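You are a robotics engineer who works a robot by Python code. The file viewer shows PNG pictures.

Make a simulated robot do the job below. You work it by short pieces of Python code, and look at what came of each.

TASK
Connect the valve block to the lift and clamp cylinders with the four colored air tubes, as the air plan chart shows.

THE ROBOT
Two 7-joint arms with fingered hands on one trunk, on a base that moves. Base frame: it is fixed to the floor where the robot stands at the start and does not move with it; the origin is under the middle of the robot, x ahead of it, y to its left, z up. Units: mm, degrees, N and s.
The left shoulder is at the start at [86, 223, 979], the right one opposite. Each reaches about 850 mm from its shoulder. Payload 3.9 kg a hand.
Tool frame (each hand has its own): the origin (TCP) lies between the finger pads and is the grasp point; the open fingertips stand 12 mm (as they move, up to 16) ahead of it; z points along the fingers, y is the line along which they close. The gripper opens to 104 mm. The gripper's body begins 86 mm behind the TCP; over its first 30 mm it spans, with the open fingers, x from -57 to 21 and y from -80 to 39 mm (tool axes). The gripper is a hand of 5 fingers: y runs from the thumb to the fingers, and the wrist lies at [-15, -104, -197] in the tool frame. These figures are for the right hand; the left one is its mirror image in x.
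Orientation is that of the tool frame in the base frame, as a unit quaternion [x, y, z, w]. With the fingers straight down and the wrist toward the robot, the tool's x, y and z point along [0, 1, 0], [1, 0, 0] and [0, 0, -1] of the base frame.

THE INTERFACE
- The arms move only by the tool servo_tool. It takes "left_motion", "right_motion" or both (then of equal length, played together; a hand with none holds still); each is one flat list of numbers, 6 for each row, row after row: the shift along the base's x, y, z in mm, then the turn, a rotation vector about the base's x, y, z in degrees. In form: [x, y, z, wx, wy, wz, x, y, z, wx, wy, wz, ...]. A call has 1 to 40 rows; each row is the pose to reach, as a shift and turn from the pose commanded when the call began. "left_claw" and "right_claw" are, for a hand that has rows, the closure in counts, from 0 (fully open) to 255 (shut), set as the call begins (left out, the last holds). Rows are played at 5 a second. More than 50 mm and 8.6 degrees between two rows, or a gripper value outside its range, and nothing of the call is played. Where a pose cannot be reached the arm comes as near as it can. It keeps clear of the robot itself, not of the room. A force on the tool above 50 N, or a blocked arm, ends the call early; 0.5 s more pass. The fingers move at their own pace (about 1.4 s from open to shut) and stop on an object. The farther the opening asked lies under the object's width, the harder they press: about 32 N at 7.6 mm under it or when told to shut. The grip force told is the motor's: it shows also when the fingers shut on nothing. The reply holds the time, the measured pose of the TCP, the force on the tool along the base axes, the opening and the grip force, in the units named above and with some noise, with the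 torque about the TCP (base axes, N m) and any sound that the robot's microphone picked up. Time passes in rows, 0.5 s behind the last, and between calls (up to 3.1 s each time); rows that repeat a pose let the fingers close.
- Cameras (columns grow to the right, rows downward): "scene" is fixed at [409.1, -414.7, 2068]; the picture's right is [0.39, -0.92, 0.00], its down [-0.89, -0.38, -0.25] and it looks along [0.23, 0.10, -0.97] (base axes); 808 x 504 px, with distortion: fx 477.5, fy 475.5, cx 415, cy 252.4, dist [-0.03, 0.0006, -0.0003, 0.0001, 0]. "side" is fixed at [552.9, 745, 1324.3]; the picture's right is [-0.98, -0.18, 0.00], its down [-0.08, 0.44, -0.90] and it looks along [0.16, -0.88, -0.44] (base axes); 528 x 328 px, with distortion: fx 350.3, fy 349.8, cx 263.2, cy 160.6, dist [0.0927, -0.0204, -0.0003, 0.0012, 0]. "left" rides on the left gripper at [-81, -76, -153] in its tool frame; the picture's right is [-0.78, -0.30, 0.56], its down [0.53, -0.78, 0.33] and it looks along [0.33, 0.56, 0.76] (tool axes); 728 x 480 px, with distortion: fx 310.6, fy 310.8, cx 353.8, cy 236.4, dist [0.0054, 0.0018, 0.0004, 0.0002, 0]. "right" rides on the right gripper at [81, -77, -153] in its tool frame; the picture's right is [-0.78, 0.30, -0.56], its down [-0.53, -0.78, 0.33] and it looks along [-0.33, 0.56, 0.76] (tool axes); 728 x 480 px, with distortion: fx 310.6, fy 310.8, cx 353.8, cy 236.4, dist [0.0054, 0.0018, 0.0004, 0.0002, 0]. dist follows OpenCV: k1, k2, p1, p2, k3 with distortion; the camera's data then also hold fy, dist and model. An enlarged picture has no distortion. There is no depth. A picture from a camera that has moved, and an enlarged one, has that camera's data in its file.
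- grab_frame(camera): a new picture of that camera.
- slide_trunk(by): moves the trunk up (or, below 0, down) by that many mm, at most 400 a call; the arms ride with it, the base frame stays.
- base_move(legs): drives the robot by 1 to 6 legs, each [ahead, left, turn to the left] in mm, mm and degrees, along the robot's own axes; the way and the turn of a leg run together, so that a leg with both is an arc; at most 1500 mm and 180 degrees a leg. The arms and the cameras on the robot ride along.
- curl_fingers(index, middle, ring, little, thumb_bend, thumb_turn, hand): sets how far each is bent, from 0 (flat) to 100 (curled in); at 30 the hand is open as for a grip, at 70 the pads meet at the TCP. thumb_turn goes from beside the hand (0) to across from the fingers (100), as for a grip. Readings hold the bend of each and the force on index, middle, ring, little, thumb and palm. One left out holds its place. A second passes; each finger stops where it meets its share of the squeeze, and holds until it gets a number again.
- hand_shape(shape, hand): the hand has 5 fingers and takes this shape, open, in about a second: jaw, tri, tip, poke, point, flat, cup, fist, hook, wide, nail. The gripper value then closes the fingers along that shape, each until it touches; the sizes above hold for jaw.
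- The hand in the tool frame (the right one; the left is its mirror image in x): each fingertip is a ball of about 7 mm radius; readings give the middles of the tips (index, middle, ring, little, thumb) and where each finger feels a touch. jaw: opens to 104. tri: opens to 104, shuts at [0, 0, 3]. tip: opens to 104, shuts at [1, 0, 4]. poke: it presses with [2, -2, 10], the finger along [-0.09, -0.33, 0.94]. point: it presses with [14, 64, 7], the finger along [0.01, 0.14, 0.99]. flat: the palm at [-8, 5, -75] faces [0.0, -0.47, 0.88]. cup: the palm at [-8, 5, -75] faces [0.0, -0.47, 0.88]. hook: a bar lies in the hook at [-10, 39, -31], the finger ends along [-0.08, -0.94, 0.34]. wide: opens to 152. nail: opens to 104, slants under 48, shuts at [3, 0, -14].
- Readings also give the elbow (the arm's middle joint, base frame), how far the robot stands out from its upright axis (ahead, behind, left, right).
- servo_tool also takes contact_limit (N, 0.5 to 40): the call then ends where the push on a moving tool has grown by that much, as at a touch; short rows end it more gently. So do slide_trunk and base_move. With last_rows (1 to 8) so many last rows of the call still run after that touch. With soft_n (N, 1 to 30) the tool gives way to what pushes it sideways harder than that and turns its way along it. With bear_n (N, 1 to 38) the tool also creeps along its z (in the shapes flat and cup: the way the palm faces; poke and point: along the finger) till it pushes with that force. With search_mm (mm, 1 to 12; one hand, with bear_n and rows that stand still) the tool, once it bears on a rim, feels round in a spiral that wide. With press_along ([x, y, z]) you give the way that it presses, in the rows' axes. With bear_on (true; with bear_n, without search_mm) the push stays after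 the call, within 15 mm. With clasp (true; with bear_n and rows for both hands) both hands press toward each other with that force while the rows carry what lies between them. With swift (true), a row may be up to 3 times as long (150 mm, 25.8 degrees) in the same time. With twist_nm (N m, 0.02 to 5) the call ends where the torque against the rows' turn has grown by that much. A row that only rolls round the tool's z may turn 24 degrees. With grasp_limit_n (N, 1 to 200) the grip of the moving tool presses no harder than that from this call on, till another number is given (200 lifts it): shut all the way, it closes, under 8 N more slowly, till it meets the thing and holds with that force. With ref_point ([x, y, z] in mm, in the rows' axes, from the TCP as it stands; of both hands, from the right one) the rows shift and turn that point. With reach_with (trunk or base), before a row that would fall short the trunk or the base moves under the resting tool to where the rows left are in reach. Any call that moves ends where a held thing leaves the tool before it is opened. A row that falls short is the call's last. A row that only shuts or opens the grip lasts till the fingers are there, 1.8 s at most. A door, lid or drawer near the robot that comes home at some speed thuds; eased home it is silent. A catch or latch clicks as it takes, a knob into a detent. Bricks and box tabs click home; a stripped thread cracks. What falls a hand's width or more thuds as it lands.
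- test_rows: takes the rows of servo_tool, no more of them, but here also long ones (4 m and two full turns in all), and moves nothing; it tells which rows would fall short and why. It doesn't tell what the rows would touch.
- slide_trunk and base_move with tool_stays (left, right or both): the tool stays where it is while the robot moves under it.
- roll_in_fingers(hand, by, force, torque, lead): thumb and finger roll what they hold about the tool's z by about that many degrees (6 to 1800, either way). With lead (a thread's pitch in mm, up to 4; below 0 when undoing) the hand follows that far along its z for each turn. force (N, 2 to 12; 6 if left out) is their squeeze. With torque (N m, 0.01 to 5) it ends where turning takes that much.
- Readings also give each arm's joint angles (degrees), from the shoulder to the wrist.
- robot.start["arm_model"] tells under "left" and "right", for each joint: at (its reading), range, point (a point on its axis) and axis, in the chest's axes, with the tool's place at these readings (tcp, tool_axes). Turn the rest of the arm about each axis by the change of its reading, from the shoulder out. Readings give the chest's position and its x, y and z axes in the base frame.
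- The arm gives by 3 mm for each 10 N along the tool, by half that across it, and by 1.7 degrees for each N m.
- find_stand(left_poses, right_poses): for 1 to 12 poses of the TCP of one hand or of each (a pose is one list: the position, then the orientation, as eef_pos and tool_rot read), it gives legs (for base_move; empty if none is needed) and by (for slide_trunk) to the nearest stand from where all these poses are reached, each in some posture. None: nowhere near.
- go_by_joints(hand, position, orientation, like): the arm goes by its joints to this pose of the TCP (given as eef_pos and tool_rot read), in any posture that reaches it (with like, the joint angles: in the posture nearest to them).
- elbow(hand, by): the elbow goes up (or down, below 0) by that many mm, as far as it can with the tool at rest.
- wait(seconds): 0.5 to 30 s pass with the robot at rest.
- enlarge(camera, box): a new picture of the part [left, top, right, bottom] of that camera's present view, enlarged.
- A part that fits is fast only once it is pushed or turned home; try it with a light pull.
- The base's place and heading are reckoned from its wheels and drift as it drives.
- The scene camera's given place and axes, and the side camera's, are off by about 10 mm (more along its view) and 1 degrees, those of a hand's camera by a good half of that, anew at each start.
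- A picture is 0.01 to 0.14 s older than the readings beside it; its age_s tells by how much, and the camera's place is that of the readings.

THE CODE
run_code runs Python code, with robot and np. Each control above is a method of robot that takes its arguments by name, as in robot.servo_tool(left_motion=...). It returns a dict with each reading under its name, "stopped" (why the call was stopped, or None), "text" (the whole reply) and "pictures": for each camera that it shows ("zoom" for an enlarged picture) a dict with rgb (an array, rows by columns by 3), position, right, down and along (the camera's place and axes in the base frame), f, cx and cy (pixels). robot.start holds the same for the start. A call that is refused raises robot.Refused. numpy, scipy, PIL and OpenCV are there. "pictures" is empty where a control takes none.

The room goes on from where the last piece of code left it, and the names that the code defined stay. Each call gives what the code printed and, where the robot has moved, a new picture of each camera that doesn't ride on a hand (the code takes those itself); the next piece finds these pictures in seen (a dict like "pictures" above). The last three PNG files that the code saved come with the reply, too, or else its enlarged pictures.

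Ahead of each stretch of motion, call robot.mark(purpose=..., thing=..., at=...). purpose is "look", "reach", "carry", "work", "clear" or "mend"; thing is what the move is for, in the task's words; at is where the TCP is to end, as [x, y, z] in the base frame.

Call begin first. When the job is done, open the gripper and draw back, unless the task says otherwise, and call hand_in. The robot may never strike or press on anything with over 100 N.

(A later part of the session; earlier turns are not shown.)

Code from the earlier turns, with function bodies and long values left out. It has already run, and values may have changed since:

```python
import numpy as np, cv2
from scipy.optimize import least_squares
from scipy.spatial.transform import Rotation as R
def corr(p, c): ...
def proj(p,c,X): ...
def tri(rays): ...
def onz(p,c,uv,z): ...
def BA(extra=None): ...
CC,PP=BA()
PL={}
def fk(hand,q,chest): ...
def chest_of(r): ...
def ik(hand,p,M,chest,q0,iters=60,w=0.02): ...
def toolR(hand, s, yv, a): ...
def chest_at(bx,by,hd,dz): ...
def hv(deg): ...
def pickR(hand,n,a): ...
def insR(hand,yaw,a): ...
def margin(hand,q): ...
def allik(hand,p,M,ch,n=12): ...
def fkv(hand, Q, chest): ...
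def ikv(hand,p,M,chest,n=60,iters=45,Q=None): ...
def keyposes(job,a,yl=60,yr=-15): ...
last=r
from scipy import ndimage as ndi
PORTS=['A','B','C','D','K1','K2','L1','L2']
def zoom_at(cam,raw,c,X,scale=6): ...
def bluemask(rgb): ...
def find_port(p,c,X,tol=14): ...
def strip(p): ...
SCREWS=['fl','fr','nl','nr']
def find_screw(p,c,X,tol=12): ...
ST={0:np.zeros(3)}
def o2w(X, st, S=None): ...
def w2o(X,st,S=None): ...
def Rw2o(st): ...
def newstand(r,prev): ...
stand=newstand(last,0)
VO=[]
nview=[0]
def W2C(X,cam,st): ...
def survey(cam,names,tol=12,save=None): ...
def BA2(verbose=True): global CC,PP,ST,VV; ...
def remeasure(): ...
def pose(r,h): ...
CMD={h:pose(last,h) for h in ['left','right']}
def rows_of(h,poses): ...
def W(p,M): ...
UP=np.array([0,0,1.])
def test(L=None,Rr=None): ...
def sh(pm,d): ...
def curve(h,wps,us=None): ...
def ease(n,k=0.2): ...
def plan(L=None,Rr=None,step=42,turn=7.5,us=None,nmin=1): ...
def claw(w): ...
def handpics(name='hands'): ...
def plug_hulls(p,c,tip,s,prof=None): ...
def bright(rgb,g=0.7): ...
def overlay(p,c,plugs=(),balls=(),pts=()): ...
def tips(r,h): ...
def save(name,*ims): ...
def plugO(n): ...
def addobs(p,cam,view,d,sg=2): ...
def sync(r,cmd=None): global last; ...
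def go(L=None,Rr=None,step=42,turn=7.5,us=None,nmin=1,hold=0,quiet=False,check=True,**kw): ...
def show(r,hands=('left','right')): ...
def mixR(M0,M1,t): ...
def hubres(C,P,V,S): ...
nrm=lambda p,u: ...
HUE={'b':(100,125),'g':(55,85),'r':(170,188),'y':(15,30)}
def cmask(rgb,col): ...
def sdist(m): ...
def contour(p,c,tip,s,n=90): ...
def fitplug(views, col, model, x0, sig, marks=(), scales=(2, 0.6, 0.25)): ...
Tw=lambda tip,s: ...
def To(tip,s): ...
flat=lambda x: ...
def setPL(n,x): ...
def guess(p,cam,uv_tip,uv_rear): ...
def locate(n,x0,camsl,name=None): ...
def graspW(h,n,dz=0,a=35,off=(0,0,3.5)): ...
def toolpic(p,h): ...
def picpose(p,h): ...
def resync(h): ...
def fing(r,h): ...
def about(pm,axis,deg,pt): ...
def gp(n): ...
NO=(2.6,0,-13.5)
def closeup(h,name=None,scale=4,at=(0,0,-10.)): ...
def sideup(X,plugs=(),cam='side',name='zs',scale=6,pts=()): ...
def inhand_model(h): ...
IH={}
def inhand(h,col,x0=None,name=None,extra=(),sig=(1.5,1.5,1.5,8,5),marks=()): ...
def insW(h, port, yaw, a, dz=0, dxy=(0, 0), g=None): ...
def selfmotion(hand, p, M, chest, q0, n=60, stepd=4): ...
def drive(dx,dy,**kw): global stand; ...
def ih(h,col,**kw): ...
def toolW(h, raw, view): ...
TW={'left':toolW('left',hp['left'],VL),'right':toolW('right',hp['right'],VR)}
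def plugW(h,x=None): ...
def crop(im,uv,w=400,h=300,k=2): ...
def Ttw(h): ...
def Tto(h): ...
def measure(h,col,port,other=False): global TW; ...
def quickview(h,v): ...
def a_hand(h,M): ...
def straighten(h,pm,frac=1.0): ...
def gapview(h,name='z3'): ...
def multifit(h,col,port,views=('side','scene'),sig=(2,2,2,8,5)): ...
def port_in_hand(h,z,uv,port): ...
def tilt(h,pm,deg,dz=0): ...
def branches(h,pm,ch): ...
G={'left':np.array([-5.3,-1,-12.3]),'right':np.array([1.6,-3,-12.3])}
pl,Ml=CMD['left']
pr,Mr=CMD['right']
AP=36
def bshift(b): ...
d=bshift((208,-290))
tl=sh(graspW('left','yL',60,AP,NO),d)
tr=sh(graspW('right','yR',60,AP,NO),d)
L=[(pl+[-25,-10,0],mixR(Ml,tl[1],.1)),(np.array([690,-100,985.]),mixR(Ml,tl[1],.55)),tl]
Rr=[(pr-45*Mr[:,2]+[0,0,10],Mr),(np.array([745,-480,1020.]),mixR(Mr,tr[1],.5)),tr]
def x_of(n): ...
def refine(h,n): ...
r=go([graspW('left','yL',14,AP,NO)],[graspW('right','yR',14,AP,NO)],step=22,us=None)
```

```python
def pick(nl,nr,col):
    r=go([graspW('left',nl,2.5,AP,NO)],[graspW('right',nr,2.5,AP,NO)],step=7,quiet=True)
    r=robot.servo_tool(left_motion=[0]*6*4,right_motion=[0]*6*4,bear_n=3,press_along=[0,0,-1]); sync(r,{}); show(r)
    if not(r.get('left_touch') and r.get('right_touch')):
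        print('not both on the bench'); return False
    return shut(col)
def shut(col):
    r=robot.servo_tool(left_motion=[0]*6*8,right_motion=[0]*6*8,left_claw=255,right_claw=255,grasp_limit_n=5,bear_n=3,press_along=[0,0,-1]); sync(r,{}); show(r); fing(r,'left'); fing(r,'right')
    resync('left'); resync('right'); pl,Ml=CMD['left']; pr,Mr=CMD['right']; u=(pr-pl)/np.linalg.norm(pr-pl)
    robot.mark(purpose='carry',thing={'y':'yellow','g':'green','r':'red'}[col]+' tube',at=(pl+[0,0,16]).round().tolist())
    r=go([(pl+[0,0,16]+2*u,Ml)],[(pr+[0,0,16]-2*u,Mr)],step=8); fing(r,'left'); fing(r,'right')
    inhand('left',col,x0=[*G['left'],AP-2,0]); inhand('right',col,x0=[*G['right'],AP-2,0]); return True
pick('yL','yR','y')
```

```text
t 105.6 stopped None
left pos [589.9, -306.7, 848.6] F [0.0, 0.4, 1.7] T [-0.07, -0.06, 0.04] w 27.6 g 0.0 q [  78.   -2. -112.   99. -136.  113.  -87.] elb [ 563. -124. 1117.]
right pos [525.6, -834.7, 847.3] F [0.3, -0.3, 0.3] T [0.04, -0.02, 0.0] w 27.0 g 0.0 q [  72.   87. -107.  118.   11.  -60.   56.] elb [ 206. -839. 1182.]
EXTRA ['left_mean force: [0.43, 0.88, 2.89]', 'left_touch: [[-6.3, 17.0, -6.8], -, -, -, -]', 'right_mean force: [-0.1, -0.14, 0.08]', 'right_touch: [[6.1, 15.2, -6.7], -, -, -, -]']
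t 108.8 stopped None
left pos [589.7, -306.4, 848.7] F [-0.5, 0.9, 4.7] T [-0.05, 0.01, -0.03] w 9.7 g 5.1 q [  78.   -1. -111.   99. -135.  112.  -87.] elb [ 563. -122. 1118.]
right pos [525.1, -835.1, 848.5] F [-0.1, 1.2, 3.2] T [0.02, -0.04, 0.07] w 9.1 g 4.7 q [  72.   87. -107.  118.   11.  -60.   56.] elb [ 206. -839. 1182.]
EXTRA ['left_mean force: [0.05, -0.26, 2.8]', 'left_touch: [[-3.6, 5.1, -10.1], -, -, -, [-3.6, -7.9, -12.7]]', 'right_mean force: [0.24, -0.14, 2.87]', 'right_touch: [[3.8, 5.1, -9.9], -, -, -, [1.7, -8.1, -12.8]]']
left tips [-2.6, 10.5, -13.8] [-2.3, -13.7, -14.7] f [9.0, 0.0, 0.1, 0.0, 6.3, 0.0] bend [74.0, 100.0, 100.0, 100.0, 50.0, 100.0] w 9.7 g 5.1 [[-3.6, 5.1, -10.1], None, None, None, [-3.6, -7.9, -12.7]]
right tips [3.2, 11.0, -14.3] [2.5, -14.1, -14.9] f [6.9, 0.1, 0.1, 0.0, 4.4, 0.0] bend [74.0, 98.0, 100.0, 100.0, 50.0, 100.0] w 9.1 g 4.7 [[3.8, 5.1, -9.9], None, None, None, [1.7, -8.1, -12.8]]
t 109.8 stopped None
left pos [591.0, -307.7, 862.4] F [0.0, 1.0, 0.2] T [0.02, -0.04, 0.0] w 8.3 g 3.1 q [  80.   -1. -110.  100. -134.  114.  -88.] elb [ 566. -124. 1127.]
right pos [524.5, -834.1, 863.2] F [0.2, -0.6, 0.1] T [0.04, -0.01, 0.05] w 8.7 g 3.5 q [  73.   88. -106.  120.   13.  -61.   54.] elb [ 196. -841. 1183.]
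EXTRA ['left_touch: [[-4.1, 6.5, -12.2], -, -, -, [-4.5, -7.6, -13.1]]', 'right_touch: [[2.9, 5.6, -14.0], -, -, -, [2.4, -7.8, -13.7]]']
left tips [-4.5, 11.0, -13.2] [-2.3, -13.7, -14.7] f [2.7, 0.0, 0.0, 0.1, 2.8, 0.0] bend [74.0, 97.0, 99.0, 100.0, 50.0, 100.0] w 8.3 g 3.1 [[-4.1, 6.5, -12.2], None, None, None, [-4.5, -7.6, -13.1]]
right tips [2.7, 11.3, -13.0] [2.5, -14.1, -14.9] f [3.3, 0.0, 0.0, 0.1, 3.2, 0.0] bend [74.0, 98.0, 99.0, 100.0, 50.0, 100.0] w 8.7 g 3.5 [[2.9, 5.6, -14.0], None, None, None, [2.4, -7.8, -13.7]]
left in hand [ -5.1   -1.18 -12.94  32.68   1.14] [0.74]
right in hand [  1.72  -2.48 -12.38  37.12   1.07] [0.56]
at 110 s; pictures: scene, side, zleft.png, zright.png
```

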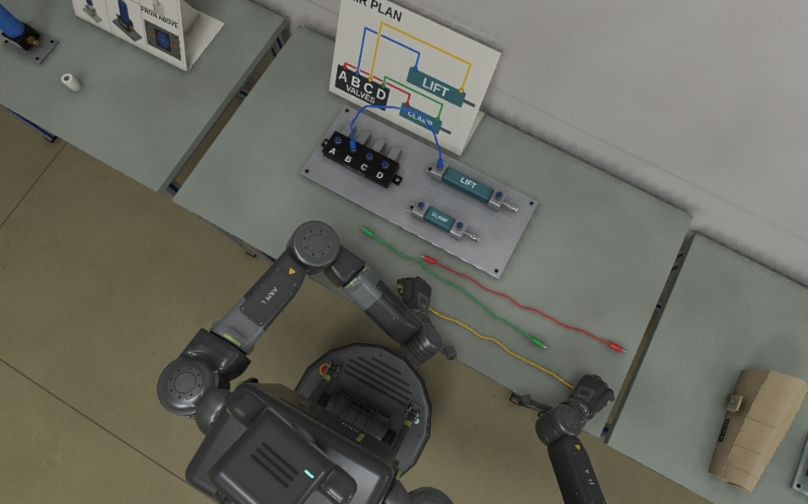

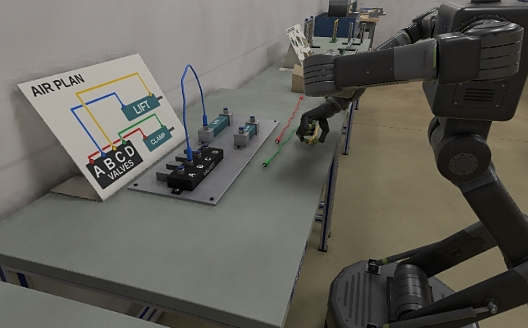

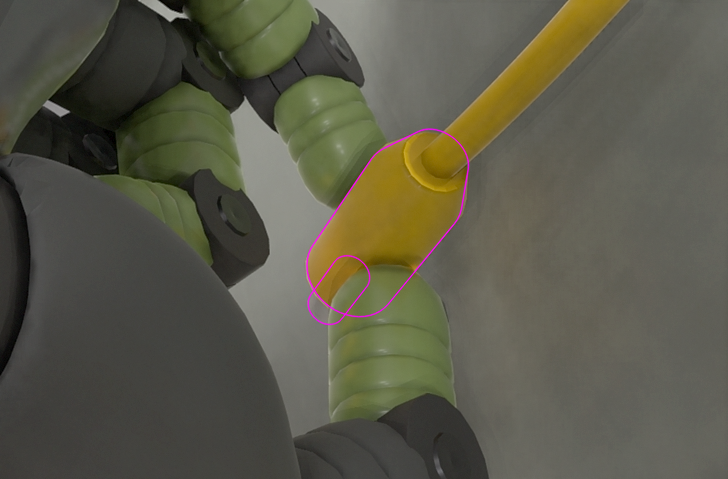

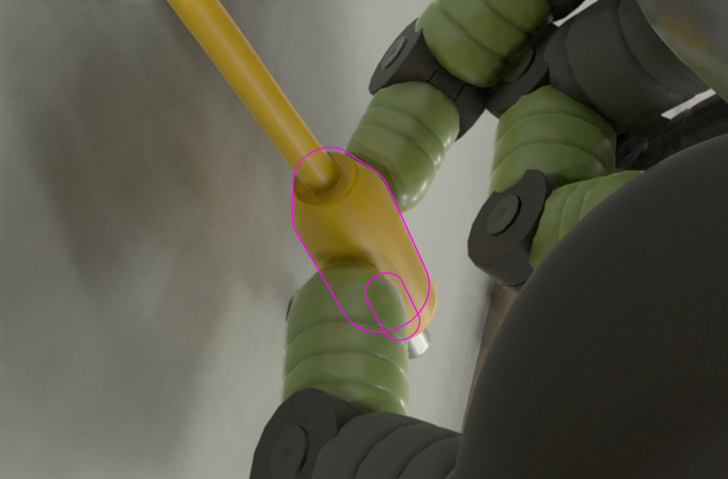

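```python
def cmask(rgb,col):
    hsv=cv2.cvtColor(cv2.GaussianBlur(rgb,(0,0),0.7),cv2.COLOR_RGB2HSV).astype(np.float32); h_,s_,v_=hsv[...,0],hsv[...,1],hsv[...,2]
    lo,hi=HUE[col]; hh=np.where(h_<lo-60,h_+180,h_)
    m=(hh>=lo)&(hh<=hi)&(s_>{'b':95,'y':88,'g':75,'r':85}[col])&(v_>25)
    return ndi.binary_opening(ndi.binary_fill_holes(ndi.binary_closing(m,iterations=2)))
HUE['y']=(14,27)
inhand('right','y',x0=[*G['right'],33,0])
def arch(cen,yaw,th,tw,a_):
    # both tool poses for a circular arch; yaw: direction of the horizontal normal, tw: twists (left,right) about the plug axes
    n=hv(yaw); u=hv(yaw+90); t=np.radians(th); span=478*np.sin(t)/t+38*np.cos(t); out=[]
    for h,sg,w,aa in [('left',1,tw[0],a_[0]),('right',-1,tw[1],a_[1])]:
        s_=sg*u*np.cos(t)-UP*np.sin(t); y=R.from_rotvec(-s_*np.radians(w)).apply(n)
        M=toolR(h,s_,y,aa); out.append(W(np.array(cen)+sg*u*span/2-M@G[h],M))
    return out
w=[arch((590,-550,905),-6,28,(12,0),(33,33)),arch((670,-460,965),-4,60,(50,-4),(31,31)),arch((800,-320,1005),0,85,(90,-12),(29,29))]
tl=insW('left','C',100,28,14,g=G['left']); tr=insW('right','L2',-15,28,14,g=G['right'])
L=[x[0] for x in w]+[(tl[0]+[-12,-6,22],tl[1]),tl]; Rr=[x[1] for x in w]+[(tr[0]+[-12,0,22],tr[1]),tr]
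print([x[0].round() for x in L],[x[0].round() for x in Rr])
robot.mark(purpose='carry',thing='yellow tube to valve port C and the lift cylinder rod-end port',at=tl[0].round().tolist())
r=go(L,Rr,us=[0,.2,.47,.74,.9,1],step=32,turn=6.5,left_claw=255,right_claw=255,grasp_limit_n=12,hold=1); fing(r,'left'); fing(r,'right')
inhand('left','y',x0=[*G['left'],27,0]); inhand('right','y',x0=[*G['right'],27,0]); hp=handpics()
```

```text
right in hand [  1.04  -3.49 -12.79  32.87  -3.93] [0.64]
[array([ 616., -295.,  894.]), array([ 688., -249.,  953.]), array([ 805., -153.,  995.]), array([879., -93., 959.]), array([891., -87., 937.])] [array([ 564., -795.,  893.]), array([ 656., -659.,  954.]), array([ 802., -470.,  997.]), array([ 899., -432.,  972.]), array([ 911., -432.,  950.])]
Traceback (most recent call last):
  File "code67", line 21, in <module>
    r=go(L,Rr,us=[0,.2,.47,.74,.9,1],step=32,turn=6.5,left_claw=255,right_claw=255,grasp_limit_n=12,hold=1); fing(r,'left'); fing(r,'right')
  File "code25", line 12, in go
    t=robot.test_rows(**mo)['text']
      ~~~~~~~~~~~~~~~^^^^^^
Refused: motion must be a list of 6 to 240 entries
at 110 s; pictures: zright.png
```

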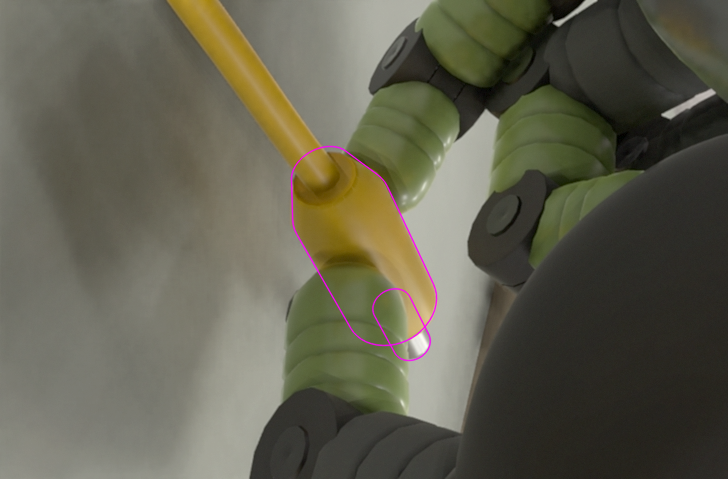

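```python
r=go(L,Rr,us=[0,.19,.46,.76,.91,1],step=36,turn=7.5,left_claw=255,right_claw=255,grasp_limit_n=12,hold=1); fing(r,'left'); fing(r,'right')
inhand('left','y',x0=[*G['left'],27,0]); inhand('right','y',x0=[*G['right'],27,0]); hp=handpics()
```

```text
t 117.6 stopped None
left pos [893.1, -89.2, 933.4] F [0.8, 0.0, -0.2] T [0.02, -0.03, 0.04] w 8.0 g 5.4 q [  90.   17. -124.   70. -141.   91.   19.] elb [ 574.  -18. 1176.]
right pos [910.3, -431.0, 951.3] F [0.3, -0.5, -1.3] T [-0.04, 0.01, 0.01] w 8.5 g 5.6 q [ 66.  24. -68.  51. 110. -22.  24.] elb [ 472. -658. 1072.]
EXTRA ['left_touch: [[-2.3, 4.9, -11.4], -, -, -, [-2.7, -8.4, -12.2]]', 'right_touch: [[2.6, 4.7, -12.9], -, -, -, [3.3, -8.2, -13.7]]']
left tips [-3.0, 9.8, -13.8] [-2.3, -13.7, -14.7] f [5.4, 0.1, 0.0, 0.1, 5.6, 0.1] bend [74.0, 100.0, 100.0, 100.0, 50.0, 100.0] w 8.0 g 5.4 [[-2.3, 4.9, -11.4], None, None, None, [-2.7, -8.4, -12.2]]
right tips [3.7, 9.6, -14.0] [1.7, -13.9, -15.0] f [6.1, 0.1, 0.0, 0.1, 5.9, 0.1] bend [75.0, 100.0, 100.0, 100.0, 50.0, 100.0] w 8.5 g 5.6 [[2.6, 4.7, -12.9], None, None, None, [3.3, -8.2, -13.7]]
left in hand [ -5.41  -1.32 -13.05  25.05  -2.41] [0.69]
right in hand [  0.84  -3.59 -12.68  28.82  -0.72] [0.69]
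at 118 s; pictures: scene, side, zleft.png, zright.png, hands.png
```

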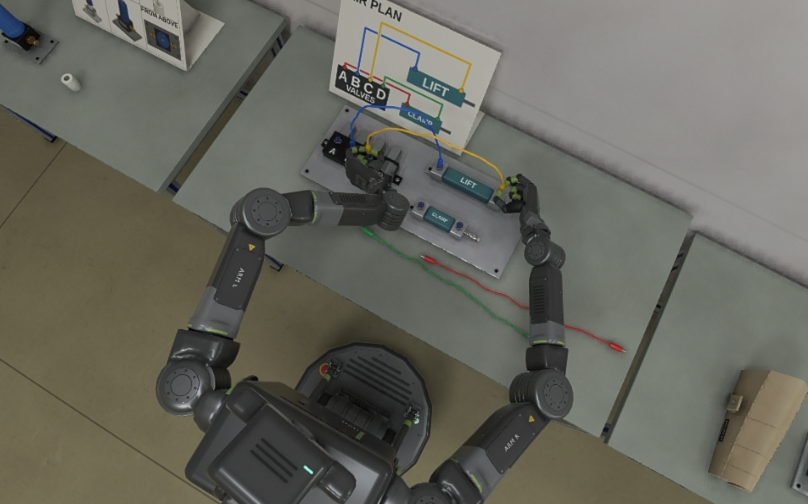

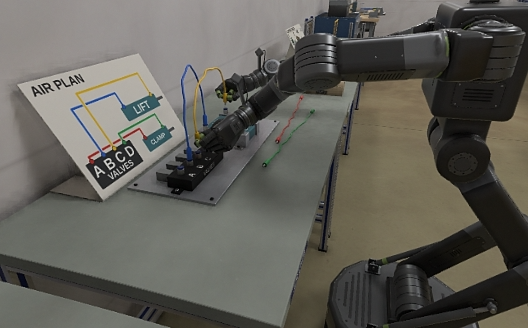

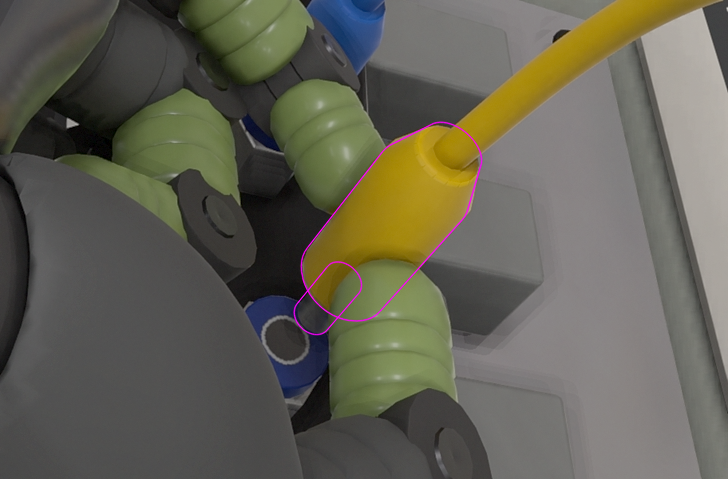

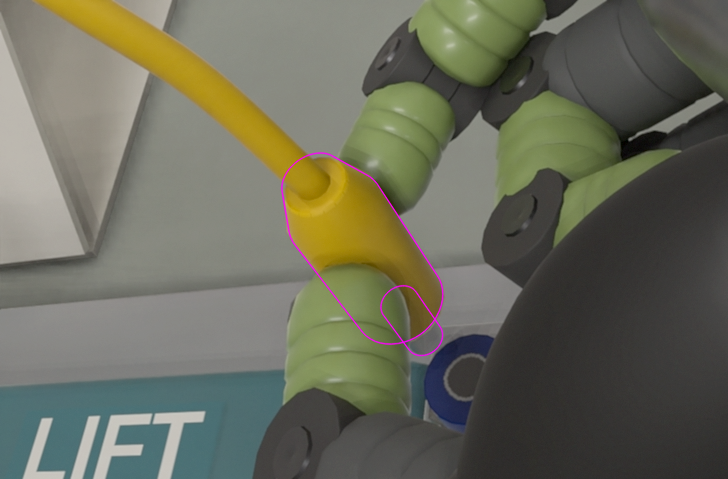

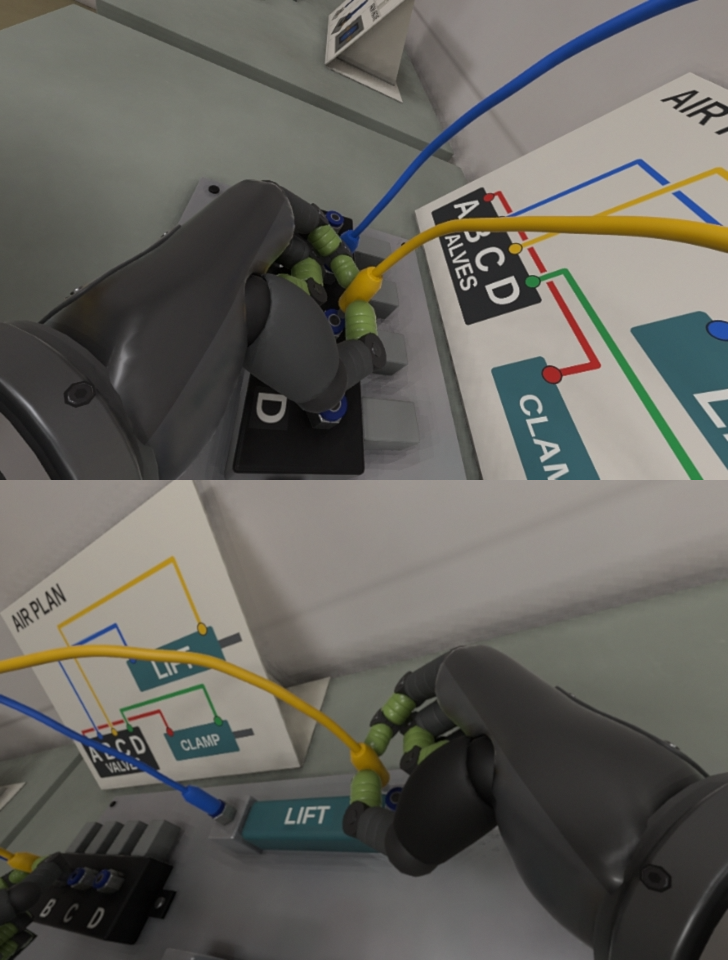

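```python
FREE=['A','C','D','K1','K2','L2']
def survey(cam,names,tol=12,save=None):
    names=[n for n in names if n in FREE+SCREWS]
    raw=robot.grab_frame(camera=cam)['pictures'][cam]; nview[0]+=1; got=[]
    view=cam+(str(nview[0]) if cam in('left','right') else '0')
    for n in names:
        X=W2C(PP[n],cam,stand); o,M=corr(raw,CC[cam])
        if ((X-o)@M)[2]<50: continue
        p=zoom_at(cam,raw,CC[cam],X,scale=5)
        if p is None: continue
        f=(find_port if n in PORTS else find_screw)(p,CC[cam],X,tol)
        if f is None: continue
        pr=proj(p,CC[cam],X); mmpx=((X-o)@M)[2]/p['f']
        VO.append(dict(p=strip(p),cam=cam,st=stand,view=view,name=n,uv=f,sg=max(0.6,(0.12 if n in PORTS else 0.3)/mmpx)))
        got.append((n,np.round((f-pr)*mmpx,1).tolist()))
    print(cam,view,got); return raw
survey('left',PORTS+SCREWS); survey('right',PORTS+SCREWS); s=BA2(False); print(ST[stand],CC['left'],CC['right'])
inhand('left','y',x0=[*G['left'],26,0]); inhand('right','y',x0=[*G['right'],28,0])
eL,sL=multifit('left','y','C',views=('scene','side','right'))
eR,sR=multifit('right','y','L2',views=('scene','side'))
```

```text
left left16 [('A', [-0.8, 0.5]), ('nl', [-0.6, 0.9])]
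right right17 [('C', [1.0, 1.0]), ('fl', [1.7, 1.4])]
rms 0.53 max 2.4
[ 3.97 -3.97  0.03] [-5.06 -1.3  -0.09  0.36 -0.43 -0.04] [-2.91  4.05 -3.08  0.01 -0.21  0.3 ]
left in hand [ -5.41  -1.34 -12.91  25.17  -2.15] [0.69]
right in hand [  1.01  -3.68 -12.62  28.84  -0.8 ] [0.69]
left left18 [('A', [-0.1, 0.7]), ('nl', [0.1, 1.1])]
left in hand [ -5.59  -1.4  -13.07  24.57  -2.84] [0.71]
 own [-1.38 -2.85 12.27] [-0.06 -0.06 -1.  ]
right right19 [('C', [0.7, 0.4]), ('fl', [1.1, 0.6])]
 all [ -6.31  -1.78 -14.02  25.69  -1.54] [0.68, 0.66, 0.48, 0.44] tip-port [-1.41 -2.67 13.32] [-0.04 -0.03 -1.  ]
right right20 [('C', [0.6, 0.4]), ('fl', [1.1, 0.6])]
right in hand [  1.05  -3.74 -12.72  28.97  -0.6 ] [0.69]
 own [-0.23  1.71 12.96] [-0.    0.02 -1.  ]
 all [  1.5   -3.4  -12.58  29.04   0.02] [0.56, 0.56, 0.48] tip-port [ 0.45  1.9  13.3 ] [ 0.01  0.02 -1.  ]
at 118 s; pictures: zleft.png, zright.png
```

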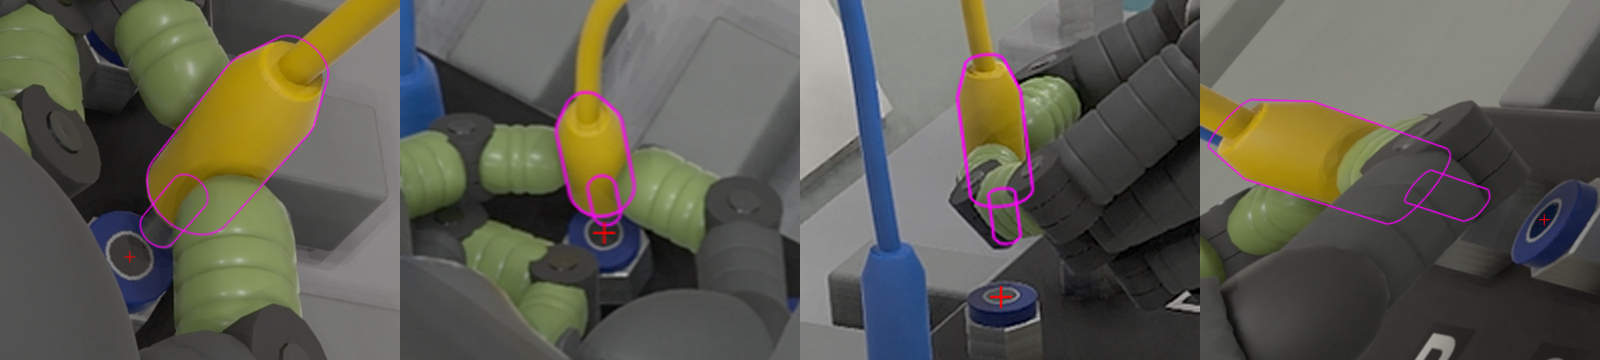

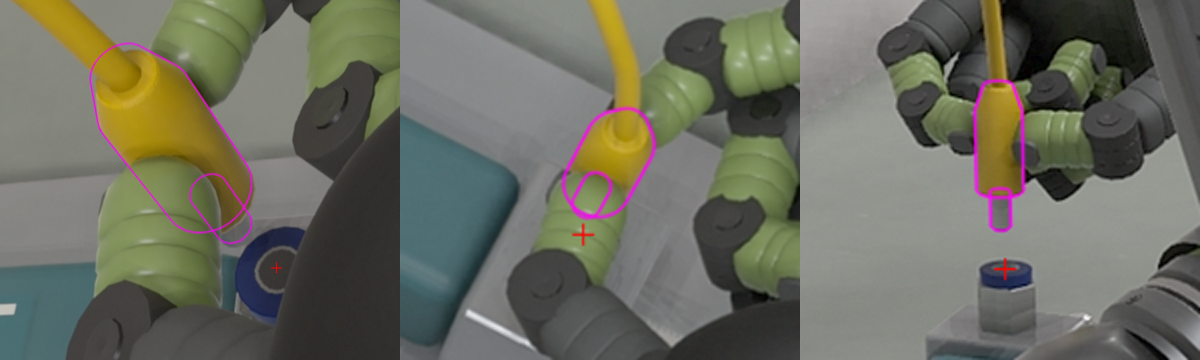

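```python
def centred(h,err,dz):
    p,M=CMD[h]; return p+Rw2o(stand)@np.array([-err[0],-err[1],0])+[0,0,dz-err[2]],M
r=go([centred('left',eL,3)],[centred('right',eR,3)],step=4,hold=1)
eL,sL=multifit('left','y','C',views=('scene','side'))
eR,sR=multifit('right','y','L2',views=('scene','side'))
```

```text
t 118.7 stopped None
left pos [895.2, -85.3, 924.4] F [0.1, 0.1, -0.6] T [0.01, -0.01, 0.01] w 8.0 g 5.3 q [  89.   17. -125.   70. -142.   91.   20.] elb [ 569.  -21. 1173.]
right pos [910.4, -433.7, 938.9] F [0.4, -0.3, 0.4] T [0.02, 0.02, -0.02] w 8.5 g 5.9 q [ 64.  24. -67.  50. 111. -22.  20.] elb [ 470. -649. 1066.]
EXTRA ['left_touch: [[-1.7, 4.4, -10.1], -, -, -, [-2.5, -8.1, -12.9]]', 'right_touch: [[3.0, 5.0, -12.3], -, -, -, [3.1, -8.7, -13.8]]']
left left21 [('A', [1.6, 0.2]), ('nl', [1.8, 0.6])]
left in hand [ -5.85  -1.74 -13.61  25.38  -2.22] [0.73]
 own [-0.38 -0.28  4.17] [-0.04 -0.04 -1.  ]
 all [ -6.18  -1.67 -13.91  25.1   -1.8 ] [0.71, 0.68, 0.47] tip-port [-0.65 -0.08  4.6 ] [-0.05 -0.04 -1.  ]
right right22 [('fl', [1.0, -0.3])]
right in hand [  1.03  -3.69 -12.62  28.73  -0.87] [0.68]
 own [-0.84 -1.51  1.98] [-0.01  0.02 -1.  ]
 all [  0.86  -3.27 -11.78  26.52  -1.68] [0.57, 0.12, 0.51] tip-port [-0.86 -1.81  1.44] [-0.03 -0.01 -1.  ]
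at 119 s; pictures: scene, side, zleft.png, zright.png
```

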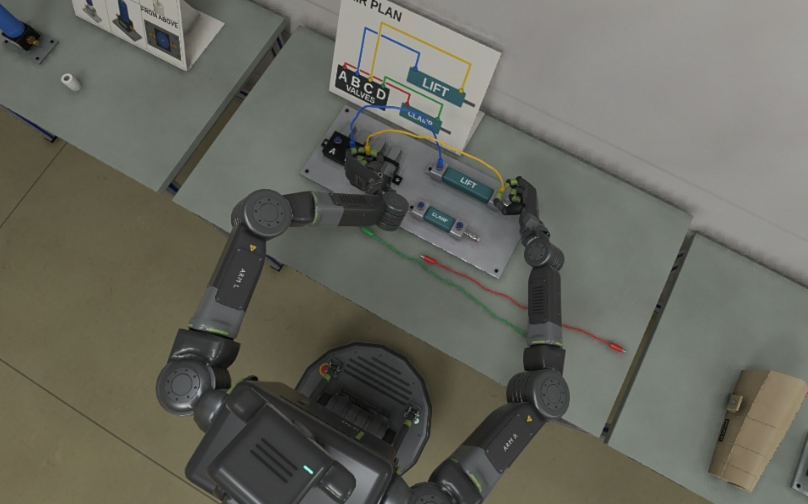

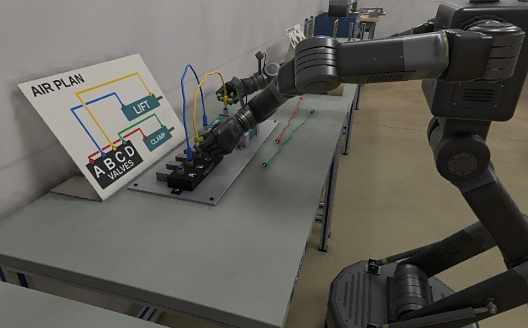

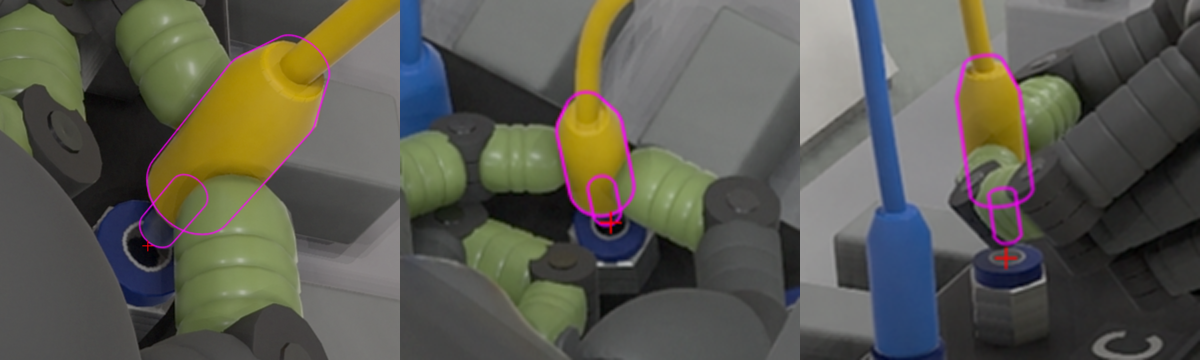

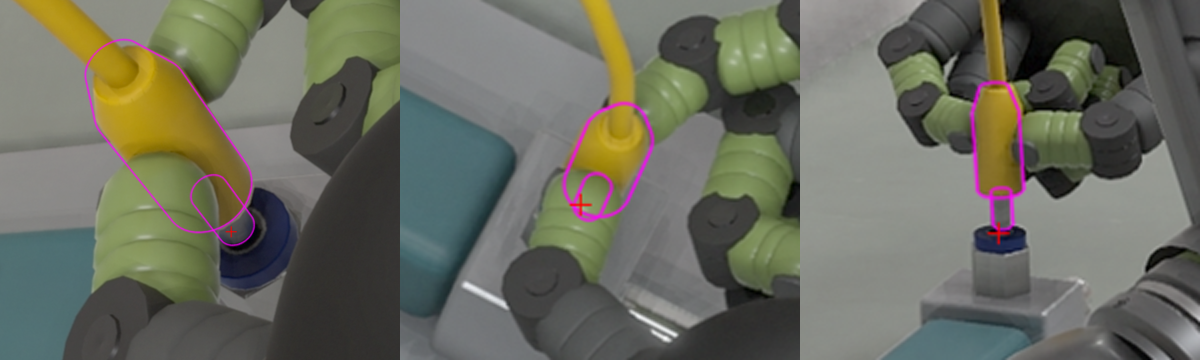

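```python
def collarmask(rgb):
    hsv=cv2.cvtColor(cv2.GaussianBlur(rgb,(0,0),0.8),cv2.COLOR_RGB2HSV); return ndi.binary_opening((hsv[...,0]>=108)&(hsv[...,0]<=128)&(hsv[...,1]>90)&(hsv[...,2]>12),iterations=2)
COL=[7.4,3.8,4.0]
def fitport(h,z,port,free=False):
    p,M=TW[h]; P0=M.T@(PP[port]-p); e=M.T@np.eye(3)  # columns: world axes in the tool frame
    sd_=sdist(collarmask(z['rgb'])); th=np.linspace(0,2*np.pi,72,endpoint=False); ring=np.outer(np.cos(th),e[:,0])+np.outer(np.sin(th),e[:,1])
    o,Mc=corr(z,CC[h]); k=((P0-o)@Mc)[2]/z['f']; vd=(P0-o); near=(ring@vd<0)[:,None]
    def pts(x):
        c=P0+Mc[:,0]*x[0]+Mc[:,1]*x[1]; ro,ri,hh=x[2:5] if free else COL
        return c,np.vstack([c+ro*ring-near*hh*e[:,2],c+ri*ring])
    def raw(x):
        uv=proj(z,CC[h],pts(x)[1]); return ndi.map_coordinates(sd_,[uv[:,1],uv[:,0]],order=1,mode='nearest')*k
    g=np.arange(-3,3.01,.25); base=list(COL) if free else []
    x=np.array(max(([a_,b_]+base for a_ in g for b_ in g),key=lambda x:np.exp(-(raw(x)/.3)**2).sum()))
    f=lambda x:raw(x)/.15
    x=least_squares(f,x,loss='cauchy',jac=lambda x:np.stack([(f(x+d_)-f(x-d_))/.06 for d_ in np.eye(len(x))*.03],1)).x
    c,X=pts(x); return c,x,float(np.mean(np.abs(raw(x))<.25)),X
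def rel(h,col,port,views=('scene','side'),free=False):
    raw=robot.grab_frame(camera=h)['pictures'][h]; TW[h]=toolW(h,raw,'none')
    z=toolpic(zoom_at(h,toolpic(raw,h),CC[h],np.array([0,0,-10.]),scale=4),h)
    c,x,q,X=fitport(h,z,port,free); p,M=TW[h]
    if q>0.3: TW[h]=(PP[port]-M@c,M)
    print(h,'port shift',x,round(q,2))
    vs=[(z,CC[h],Tw)]; tip,s_=plugW(h)
    for cam in views:
        rw=robot.grab_frame(camera=cam)['pictures'][cam]; vs.append((zoom_at(cam,rw,CC[cam],tip-20*s_),CC[cam],Ttw(h)))
    x0=IH[h].copy(); x0[:3]=.5*x0[:3]+.5*G[h]
    x1,q1=fitplug(vs[:1],col,inhand_model(h),x0,(1.5,1.5,1.5,8,5),scales=(1.5,.5,.2)); print(' own',x1,q1,plugW(h,x1)[0]-PP[port])
    if views: x1,q1=fitplug(vs,col,inhand_model(h),x1,(1,1,1,5,4),scales=(1,.5,.3))
    IH[h]=x1; tip,s_=plugW(h); print(' all',x1,q1,'tip-port',tip-PP[port],s_)
    ims=[]
    for zz,cc,T in vs:
        tp,sp=T(*inhand_model(h)(x1)); im=overlay(zz,cc,[(tp,sp)],pts=[c if T is Tw else PP[port]])
        if T is Tw:
            for u in proj(zz,cc,X): cv2.circle(im,(int(round(u[0])),int(round(u[1]))),0,(0,255,255),1)
        ims.append(crop(im,proj(zz,cc,tp-10*sp),400,360,1 if T is Tw else 2))
    save('z'+h,np.hstack(ims)); return tip-PP[port],s_
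G={'left':np.array([-5.7,-1.3,-13.]),'right':np.array([1.4,-3.3,-12.4])}
eL,sL=rel('left','y','C',free=True); IH['right'][3]=29; eR,sR=rel('right','y','L2',free=True)
```

```text
left port shift [1.47 0.12 7.87 4.19 3.72] 0.55
 own [ -5.92  -1.81 -13.75  25.46  -2.18] [0.71] [-0.26 -0.18  4.02]
 all [ -6.14  -1.82 -14.04  25.29  -1.76] [0.72, 0.63, 0.49] tip-port [-0.51 -0.05  4.35] [-0.04 -0.04 -1.  ]
right port shift [ 1.99 -0.39  7.45  4.24  4.42] 0.53
 own [  0.91  -3.63 -12.48  28.77  -1.09] [0.68] [-1.06  0.21  2.23]
 all [  0.98  -3.34 -12.49  28.67   0.23] [0.69, 0.57, 0.5] tip-port [-0.24 -0.04  2.29] [ 0.01  0.01 -1.  ]
at 119 s; pictures: zleft.png, zright.png
```

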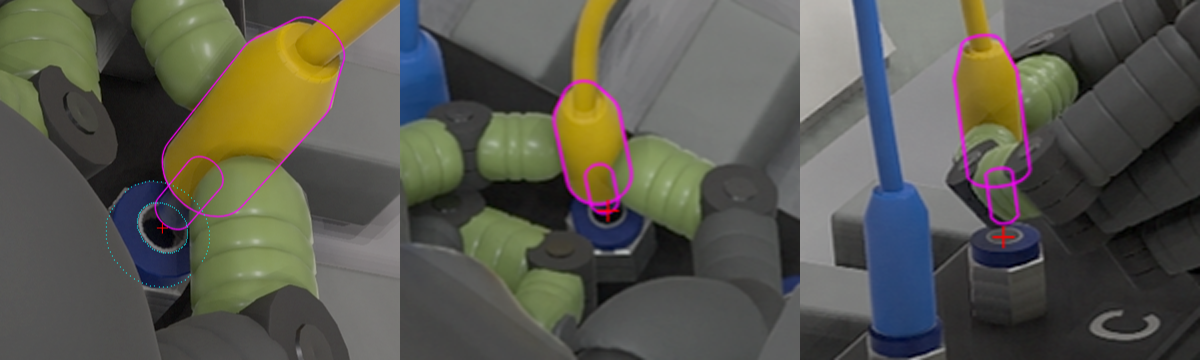

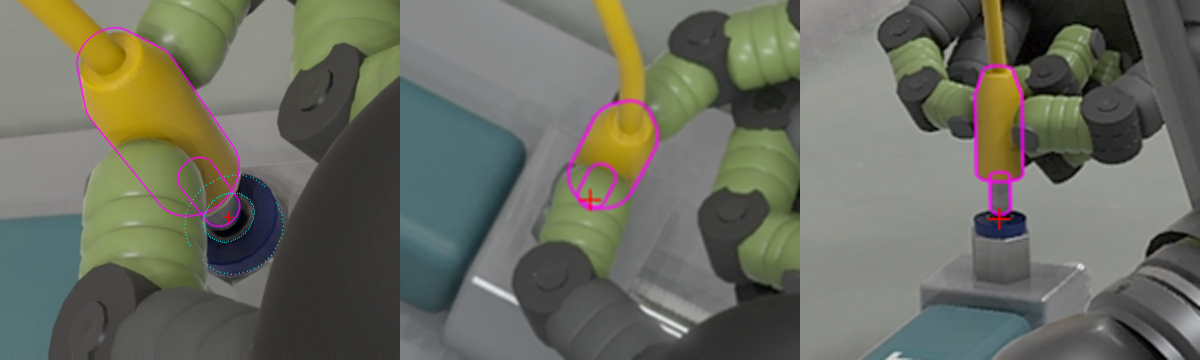

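```python
COL=[7.65,4.2,4.0]
robot.mark(purpose='work',thing='yellow tube into valve port C and the lift cylinder rod-end port',at=centred('left',eL,-11)[0].round().tolist())
l1=centred('left',eL,-2); l2=tilt('left',centred('left',eL,-6),3); l2=(l2[0]+[-.6,-.6,0],l2[1])
r=go([l1,l2],[centred('right',eR,-2),centred('right',eR,-6)],us=[0,.6,1],step=2.2,turn=1.5,contact_limit=6); fing(r,'left'); fing(r,'right')
eL,sL=rel('left','y','C',views=()); eR,sR=rel('right','y','L2',views=())
```

```text
t 120.9 stopped None
left pos [892.6, -85.8, 914.3] F [-0.1, -0.4, 5.2] T [0.01, 0.03, -0.02] w 7.6 g 12.2 q [  88.   16. -124.   68. -140.   89.   17.] elb [ 574.  -23. 1168.]
right pos [911.6, -433.1, 933.8] F [0.8, 0.1, 2.1] T [-0.03, -0.01, -0.01] w 8.4 g 12.2 q [ 64.  22. -65.  48. 112. -23.  18.] elb [ 468. -648. 1061.]
EXTRA ['left_touch: [[-0.9, 5.5, -9.2], -, -, -, [-2.3, -9.6, -11.1]]', 'right_touch: [[3.2, 5.4, -12.6], -, -, -, [4.3, -7.9, -13.7]]']
left tips [-3.8, 10.2, -14.9] [-2.3, -13.7, -14.7] f [11.3, 0.0, 0.0, 0.0, 11.6, 0.1] bend [75.0, 100.0, 100.0, 100.0, 50.0, 100.0] w 7.6 g 12.2 [[-0.9, 5.5, -9.2], None, None, None, [-2.3, -9.6, -11.1]]
right tips [5.0, 10.6, -13.3] [3.8, -12.7, -14.7] f [10.4, 0.0, 0.0, 0.0, 9.6, 0.0] bend [75.0, 100.0, 100.0, 100.0, 50.0, 100.0] w 8.4 g 12.2 [[3.2, 5.4, -12.6], None, None, None, [4.3, -7.9, -13.7]]
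left port shift [0.74 0.99] 0.35
 own [ -6.69  -1.95 -13.78  26.15  -2.55] [0.7] [-0.49 -0.3  -4.97]
 all [ -6.69  -1.95 -13.78  26.15  -2.55] [0.7] tip-port [-0.49 -0.3  -4.97] [-0.07 -0.06 -1.  ]
right port shift [1.   0.37] 0.31
 own [  1.56  -3.52 -12.67  28.85  -2.05] [0.69] [-0.65 -0.05 -2.31]
 all [  1.56  -3.52 -12.67  28.85  -2.05] [0.69] tip-port [-0.65 -0.05 -2.31] [-0.02  0.03 -1.  ]
at 121 s; pictures: scene, side, zleft.png, zright.png
```

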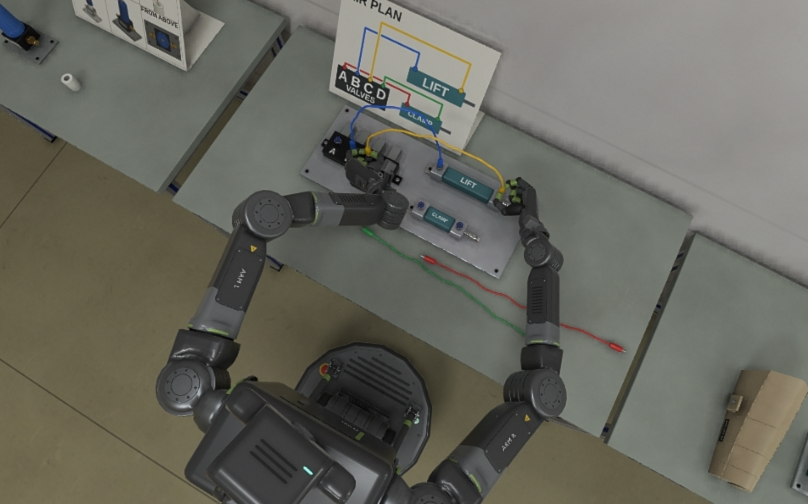

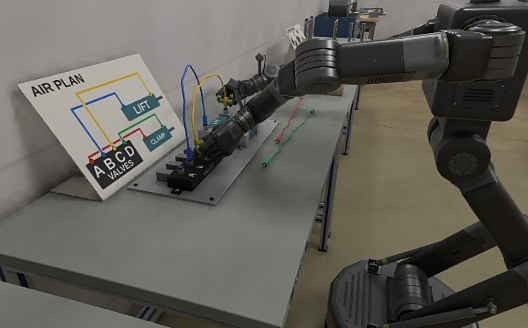

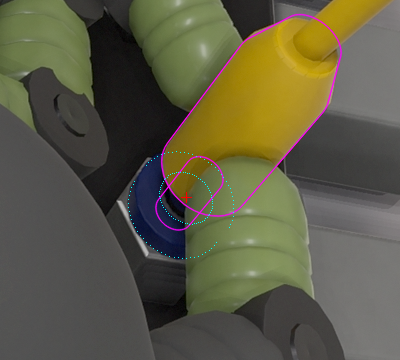

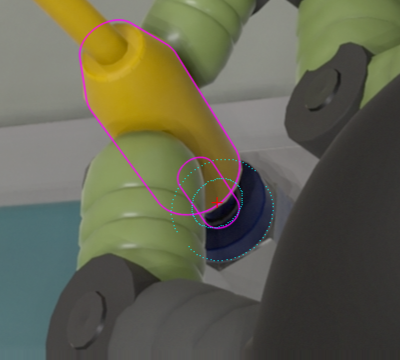

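```python
def press(h,e,s_,extra=7.0,k=0.8):
    p,M=CMD[h]; dv=Rw2o(stand)@np.array([s_[0],s_[1],0])*(25+e[2])*k; dz=11.3+e[2]+extra
    w=[(p+dv+[0,0,-3],M),(p+dv+[0,0,-dz],M)]
    r=go(w if h=='left' else None,w if h=='right' else None,step=2.6,contact_limit=16,hold=1,grasp_limit_n=24); fing(r,h); gapview(h,'g'+h); return r
robot.mark(purpose='work',thing='yellow tube into valve port C',at=centred('left',eL,-11)[0].round().tolist())
r=press('left',eL,sL)
if 'snap' in r['text']:
    robot.mark(purpose='work',thing='yellow tube into the lift cylinder rod-end port',at=centred('right',eR,-11)[0].round().tolist())
    r=press('right',eR,sR,extra=6)
```

```text
t 122.9 stopped None
left pos [893.9, -85.3, 906.4] F [0.4, 1.5, 11.9] T [-0.02, 0.09, -0.03] w 6.9 g 24.2 q [  87.   16. -124.   67. -140.   89.   18.] elb [ 575.  -26. 1159.]
EXTRA ['left_touch: [[-1.6, 5.1, -10.1], -, -, -, [-3.1, -8.0, -10.0]]', 'right_touch: [[0.8, 5.6, -9.6], -, -, -, [2.6, -7.4, -14.7]]', 'heard: snap']
left tips [-3.8, 10.2, -14.9] [-3.3, -14.8, -14.5] f [23.5, 0.0, 0.1, 0.0, 22.4, 0.1] bend [75.0, 100.0, 100.0, 100.0, 50.0, 100.0] w 6.9 g 24.2 [[-1.6, 5.1, -10.1], None, None, None, [-3.1, -8.0, -10.0]]
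t 124.7 stopped None
right pos [911.8, -433.2, 924.4] F [2.0, -1.2, 10.0] T [-0.07, -0.01, 0.01] w 7.4 g 24.2 q [ 62.  21. -62.  45. 113. -24.  13.] elb [ 470. -638. 1054.]
EXTRA ['left_touch: [[-0.6, 4.8, -10.1], -, -, -, [-2.7, -8.0, -10.1]]', 'right_touch: [[1.4, 4.8, -9.3], -, -, -, [2.7, -7.4, -12.4]]', 'heard: snap']
right tips [3.5, 10.0, -13.8] [5.2, -13.1, -15.1] f [22.7, 0.1, 0.0, 0.0, 21.2, 0.0] bend [75.0, 100.0, 100.0, 100.0, 50.0, 100.0] w 7.4 g 24.2 [[1.4, 4.8, -9.3], None, None, None, [2.7, -7.4, -12.4]]
at 125 s; pictures: scene, side, gleft.png, gright.png
```

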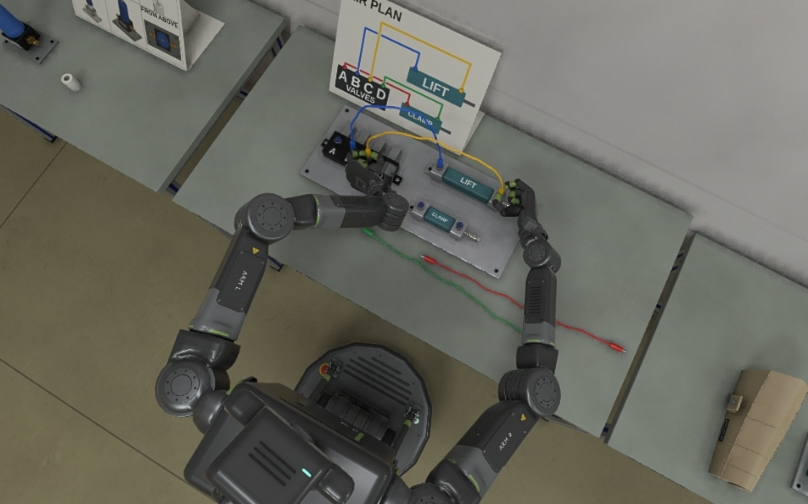

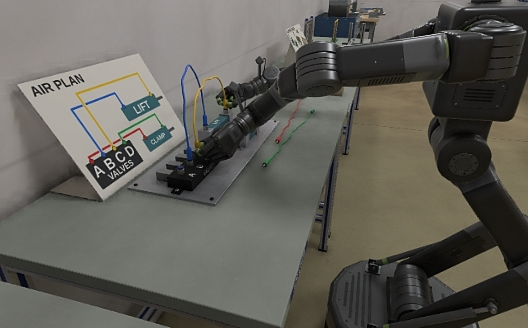

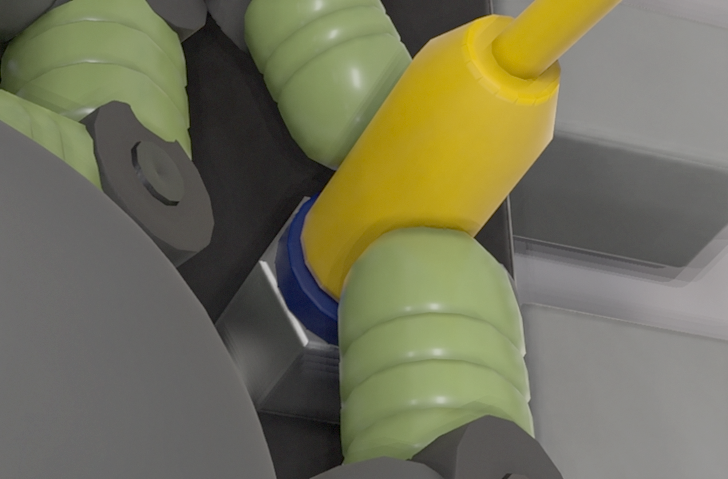

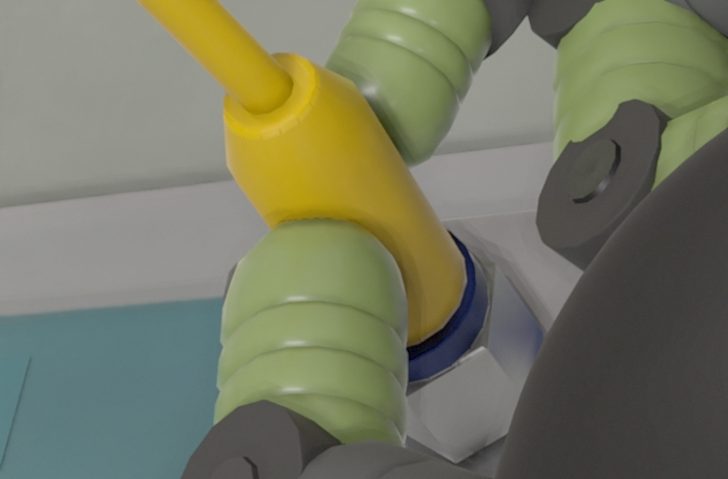

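```python
def pull(dl=11,dr=11.5):
    pl,Ml=CMD['left']; pr,Mr=CMD['right']
    r=go([(pl+[0,0,dl],Ml)],[(pr+[0,0,dr],Mr)],step=4,hold=2); gapview('left','gleft'); gapview('right','gright'); return r
r=pull()
```

```text
t 126.1 stopped None
left pos [894.6, -88.6, 910.1] F [2.6, -0.3, -5.5] T [-0.05, -0.09, 0.02] w 5.5 g 24.0 q [  88.   16. -124.   68. -140.   90.   18.] elb [ 572.  -25. 1164.]
right pos [911.4, -433.0, 926.1] F [-1.6, 1.7, -4.6] T [0.1, -0.01, -0.08] w 5.8 g 24.2 q [ 64.  23. -67.  48. 115. -22.  16.] elb [ 468. -644. 1061.]
EXTRA ['left_mean force: [1.76, 1.23, -3.51]', 'left_touch: [[-0.7, 4.7, -8.5], -, -, -, [0.2, -8.5, -9.6]]', 'right_mean force: [-0.7, 0.47, -4.36]', 'right_touch: [[0.9, 5.6, -9.8], -, -, -, [1.0, -8.3, -10.4]]']
at 126 s; pictures: scene, side, gleft.png, gright.png
```

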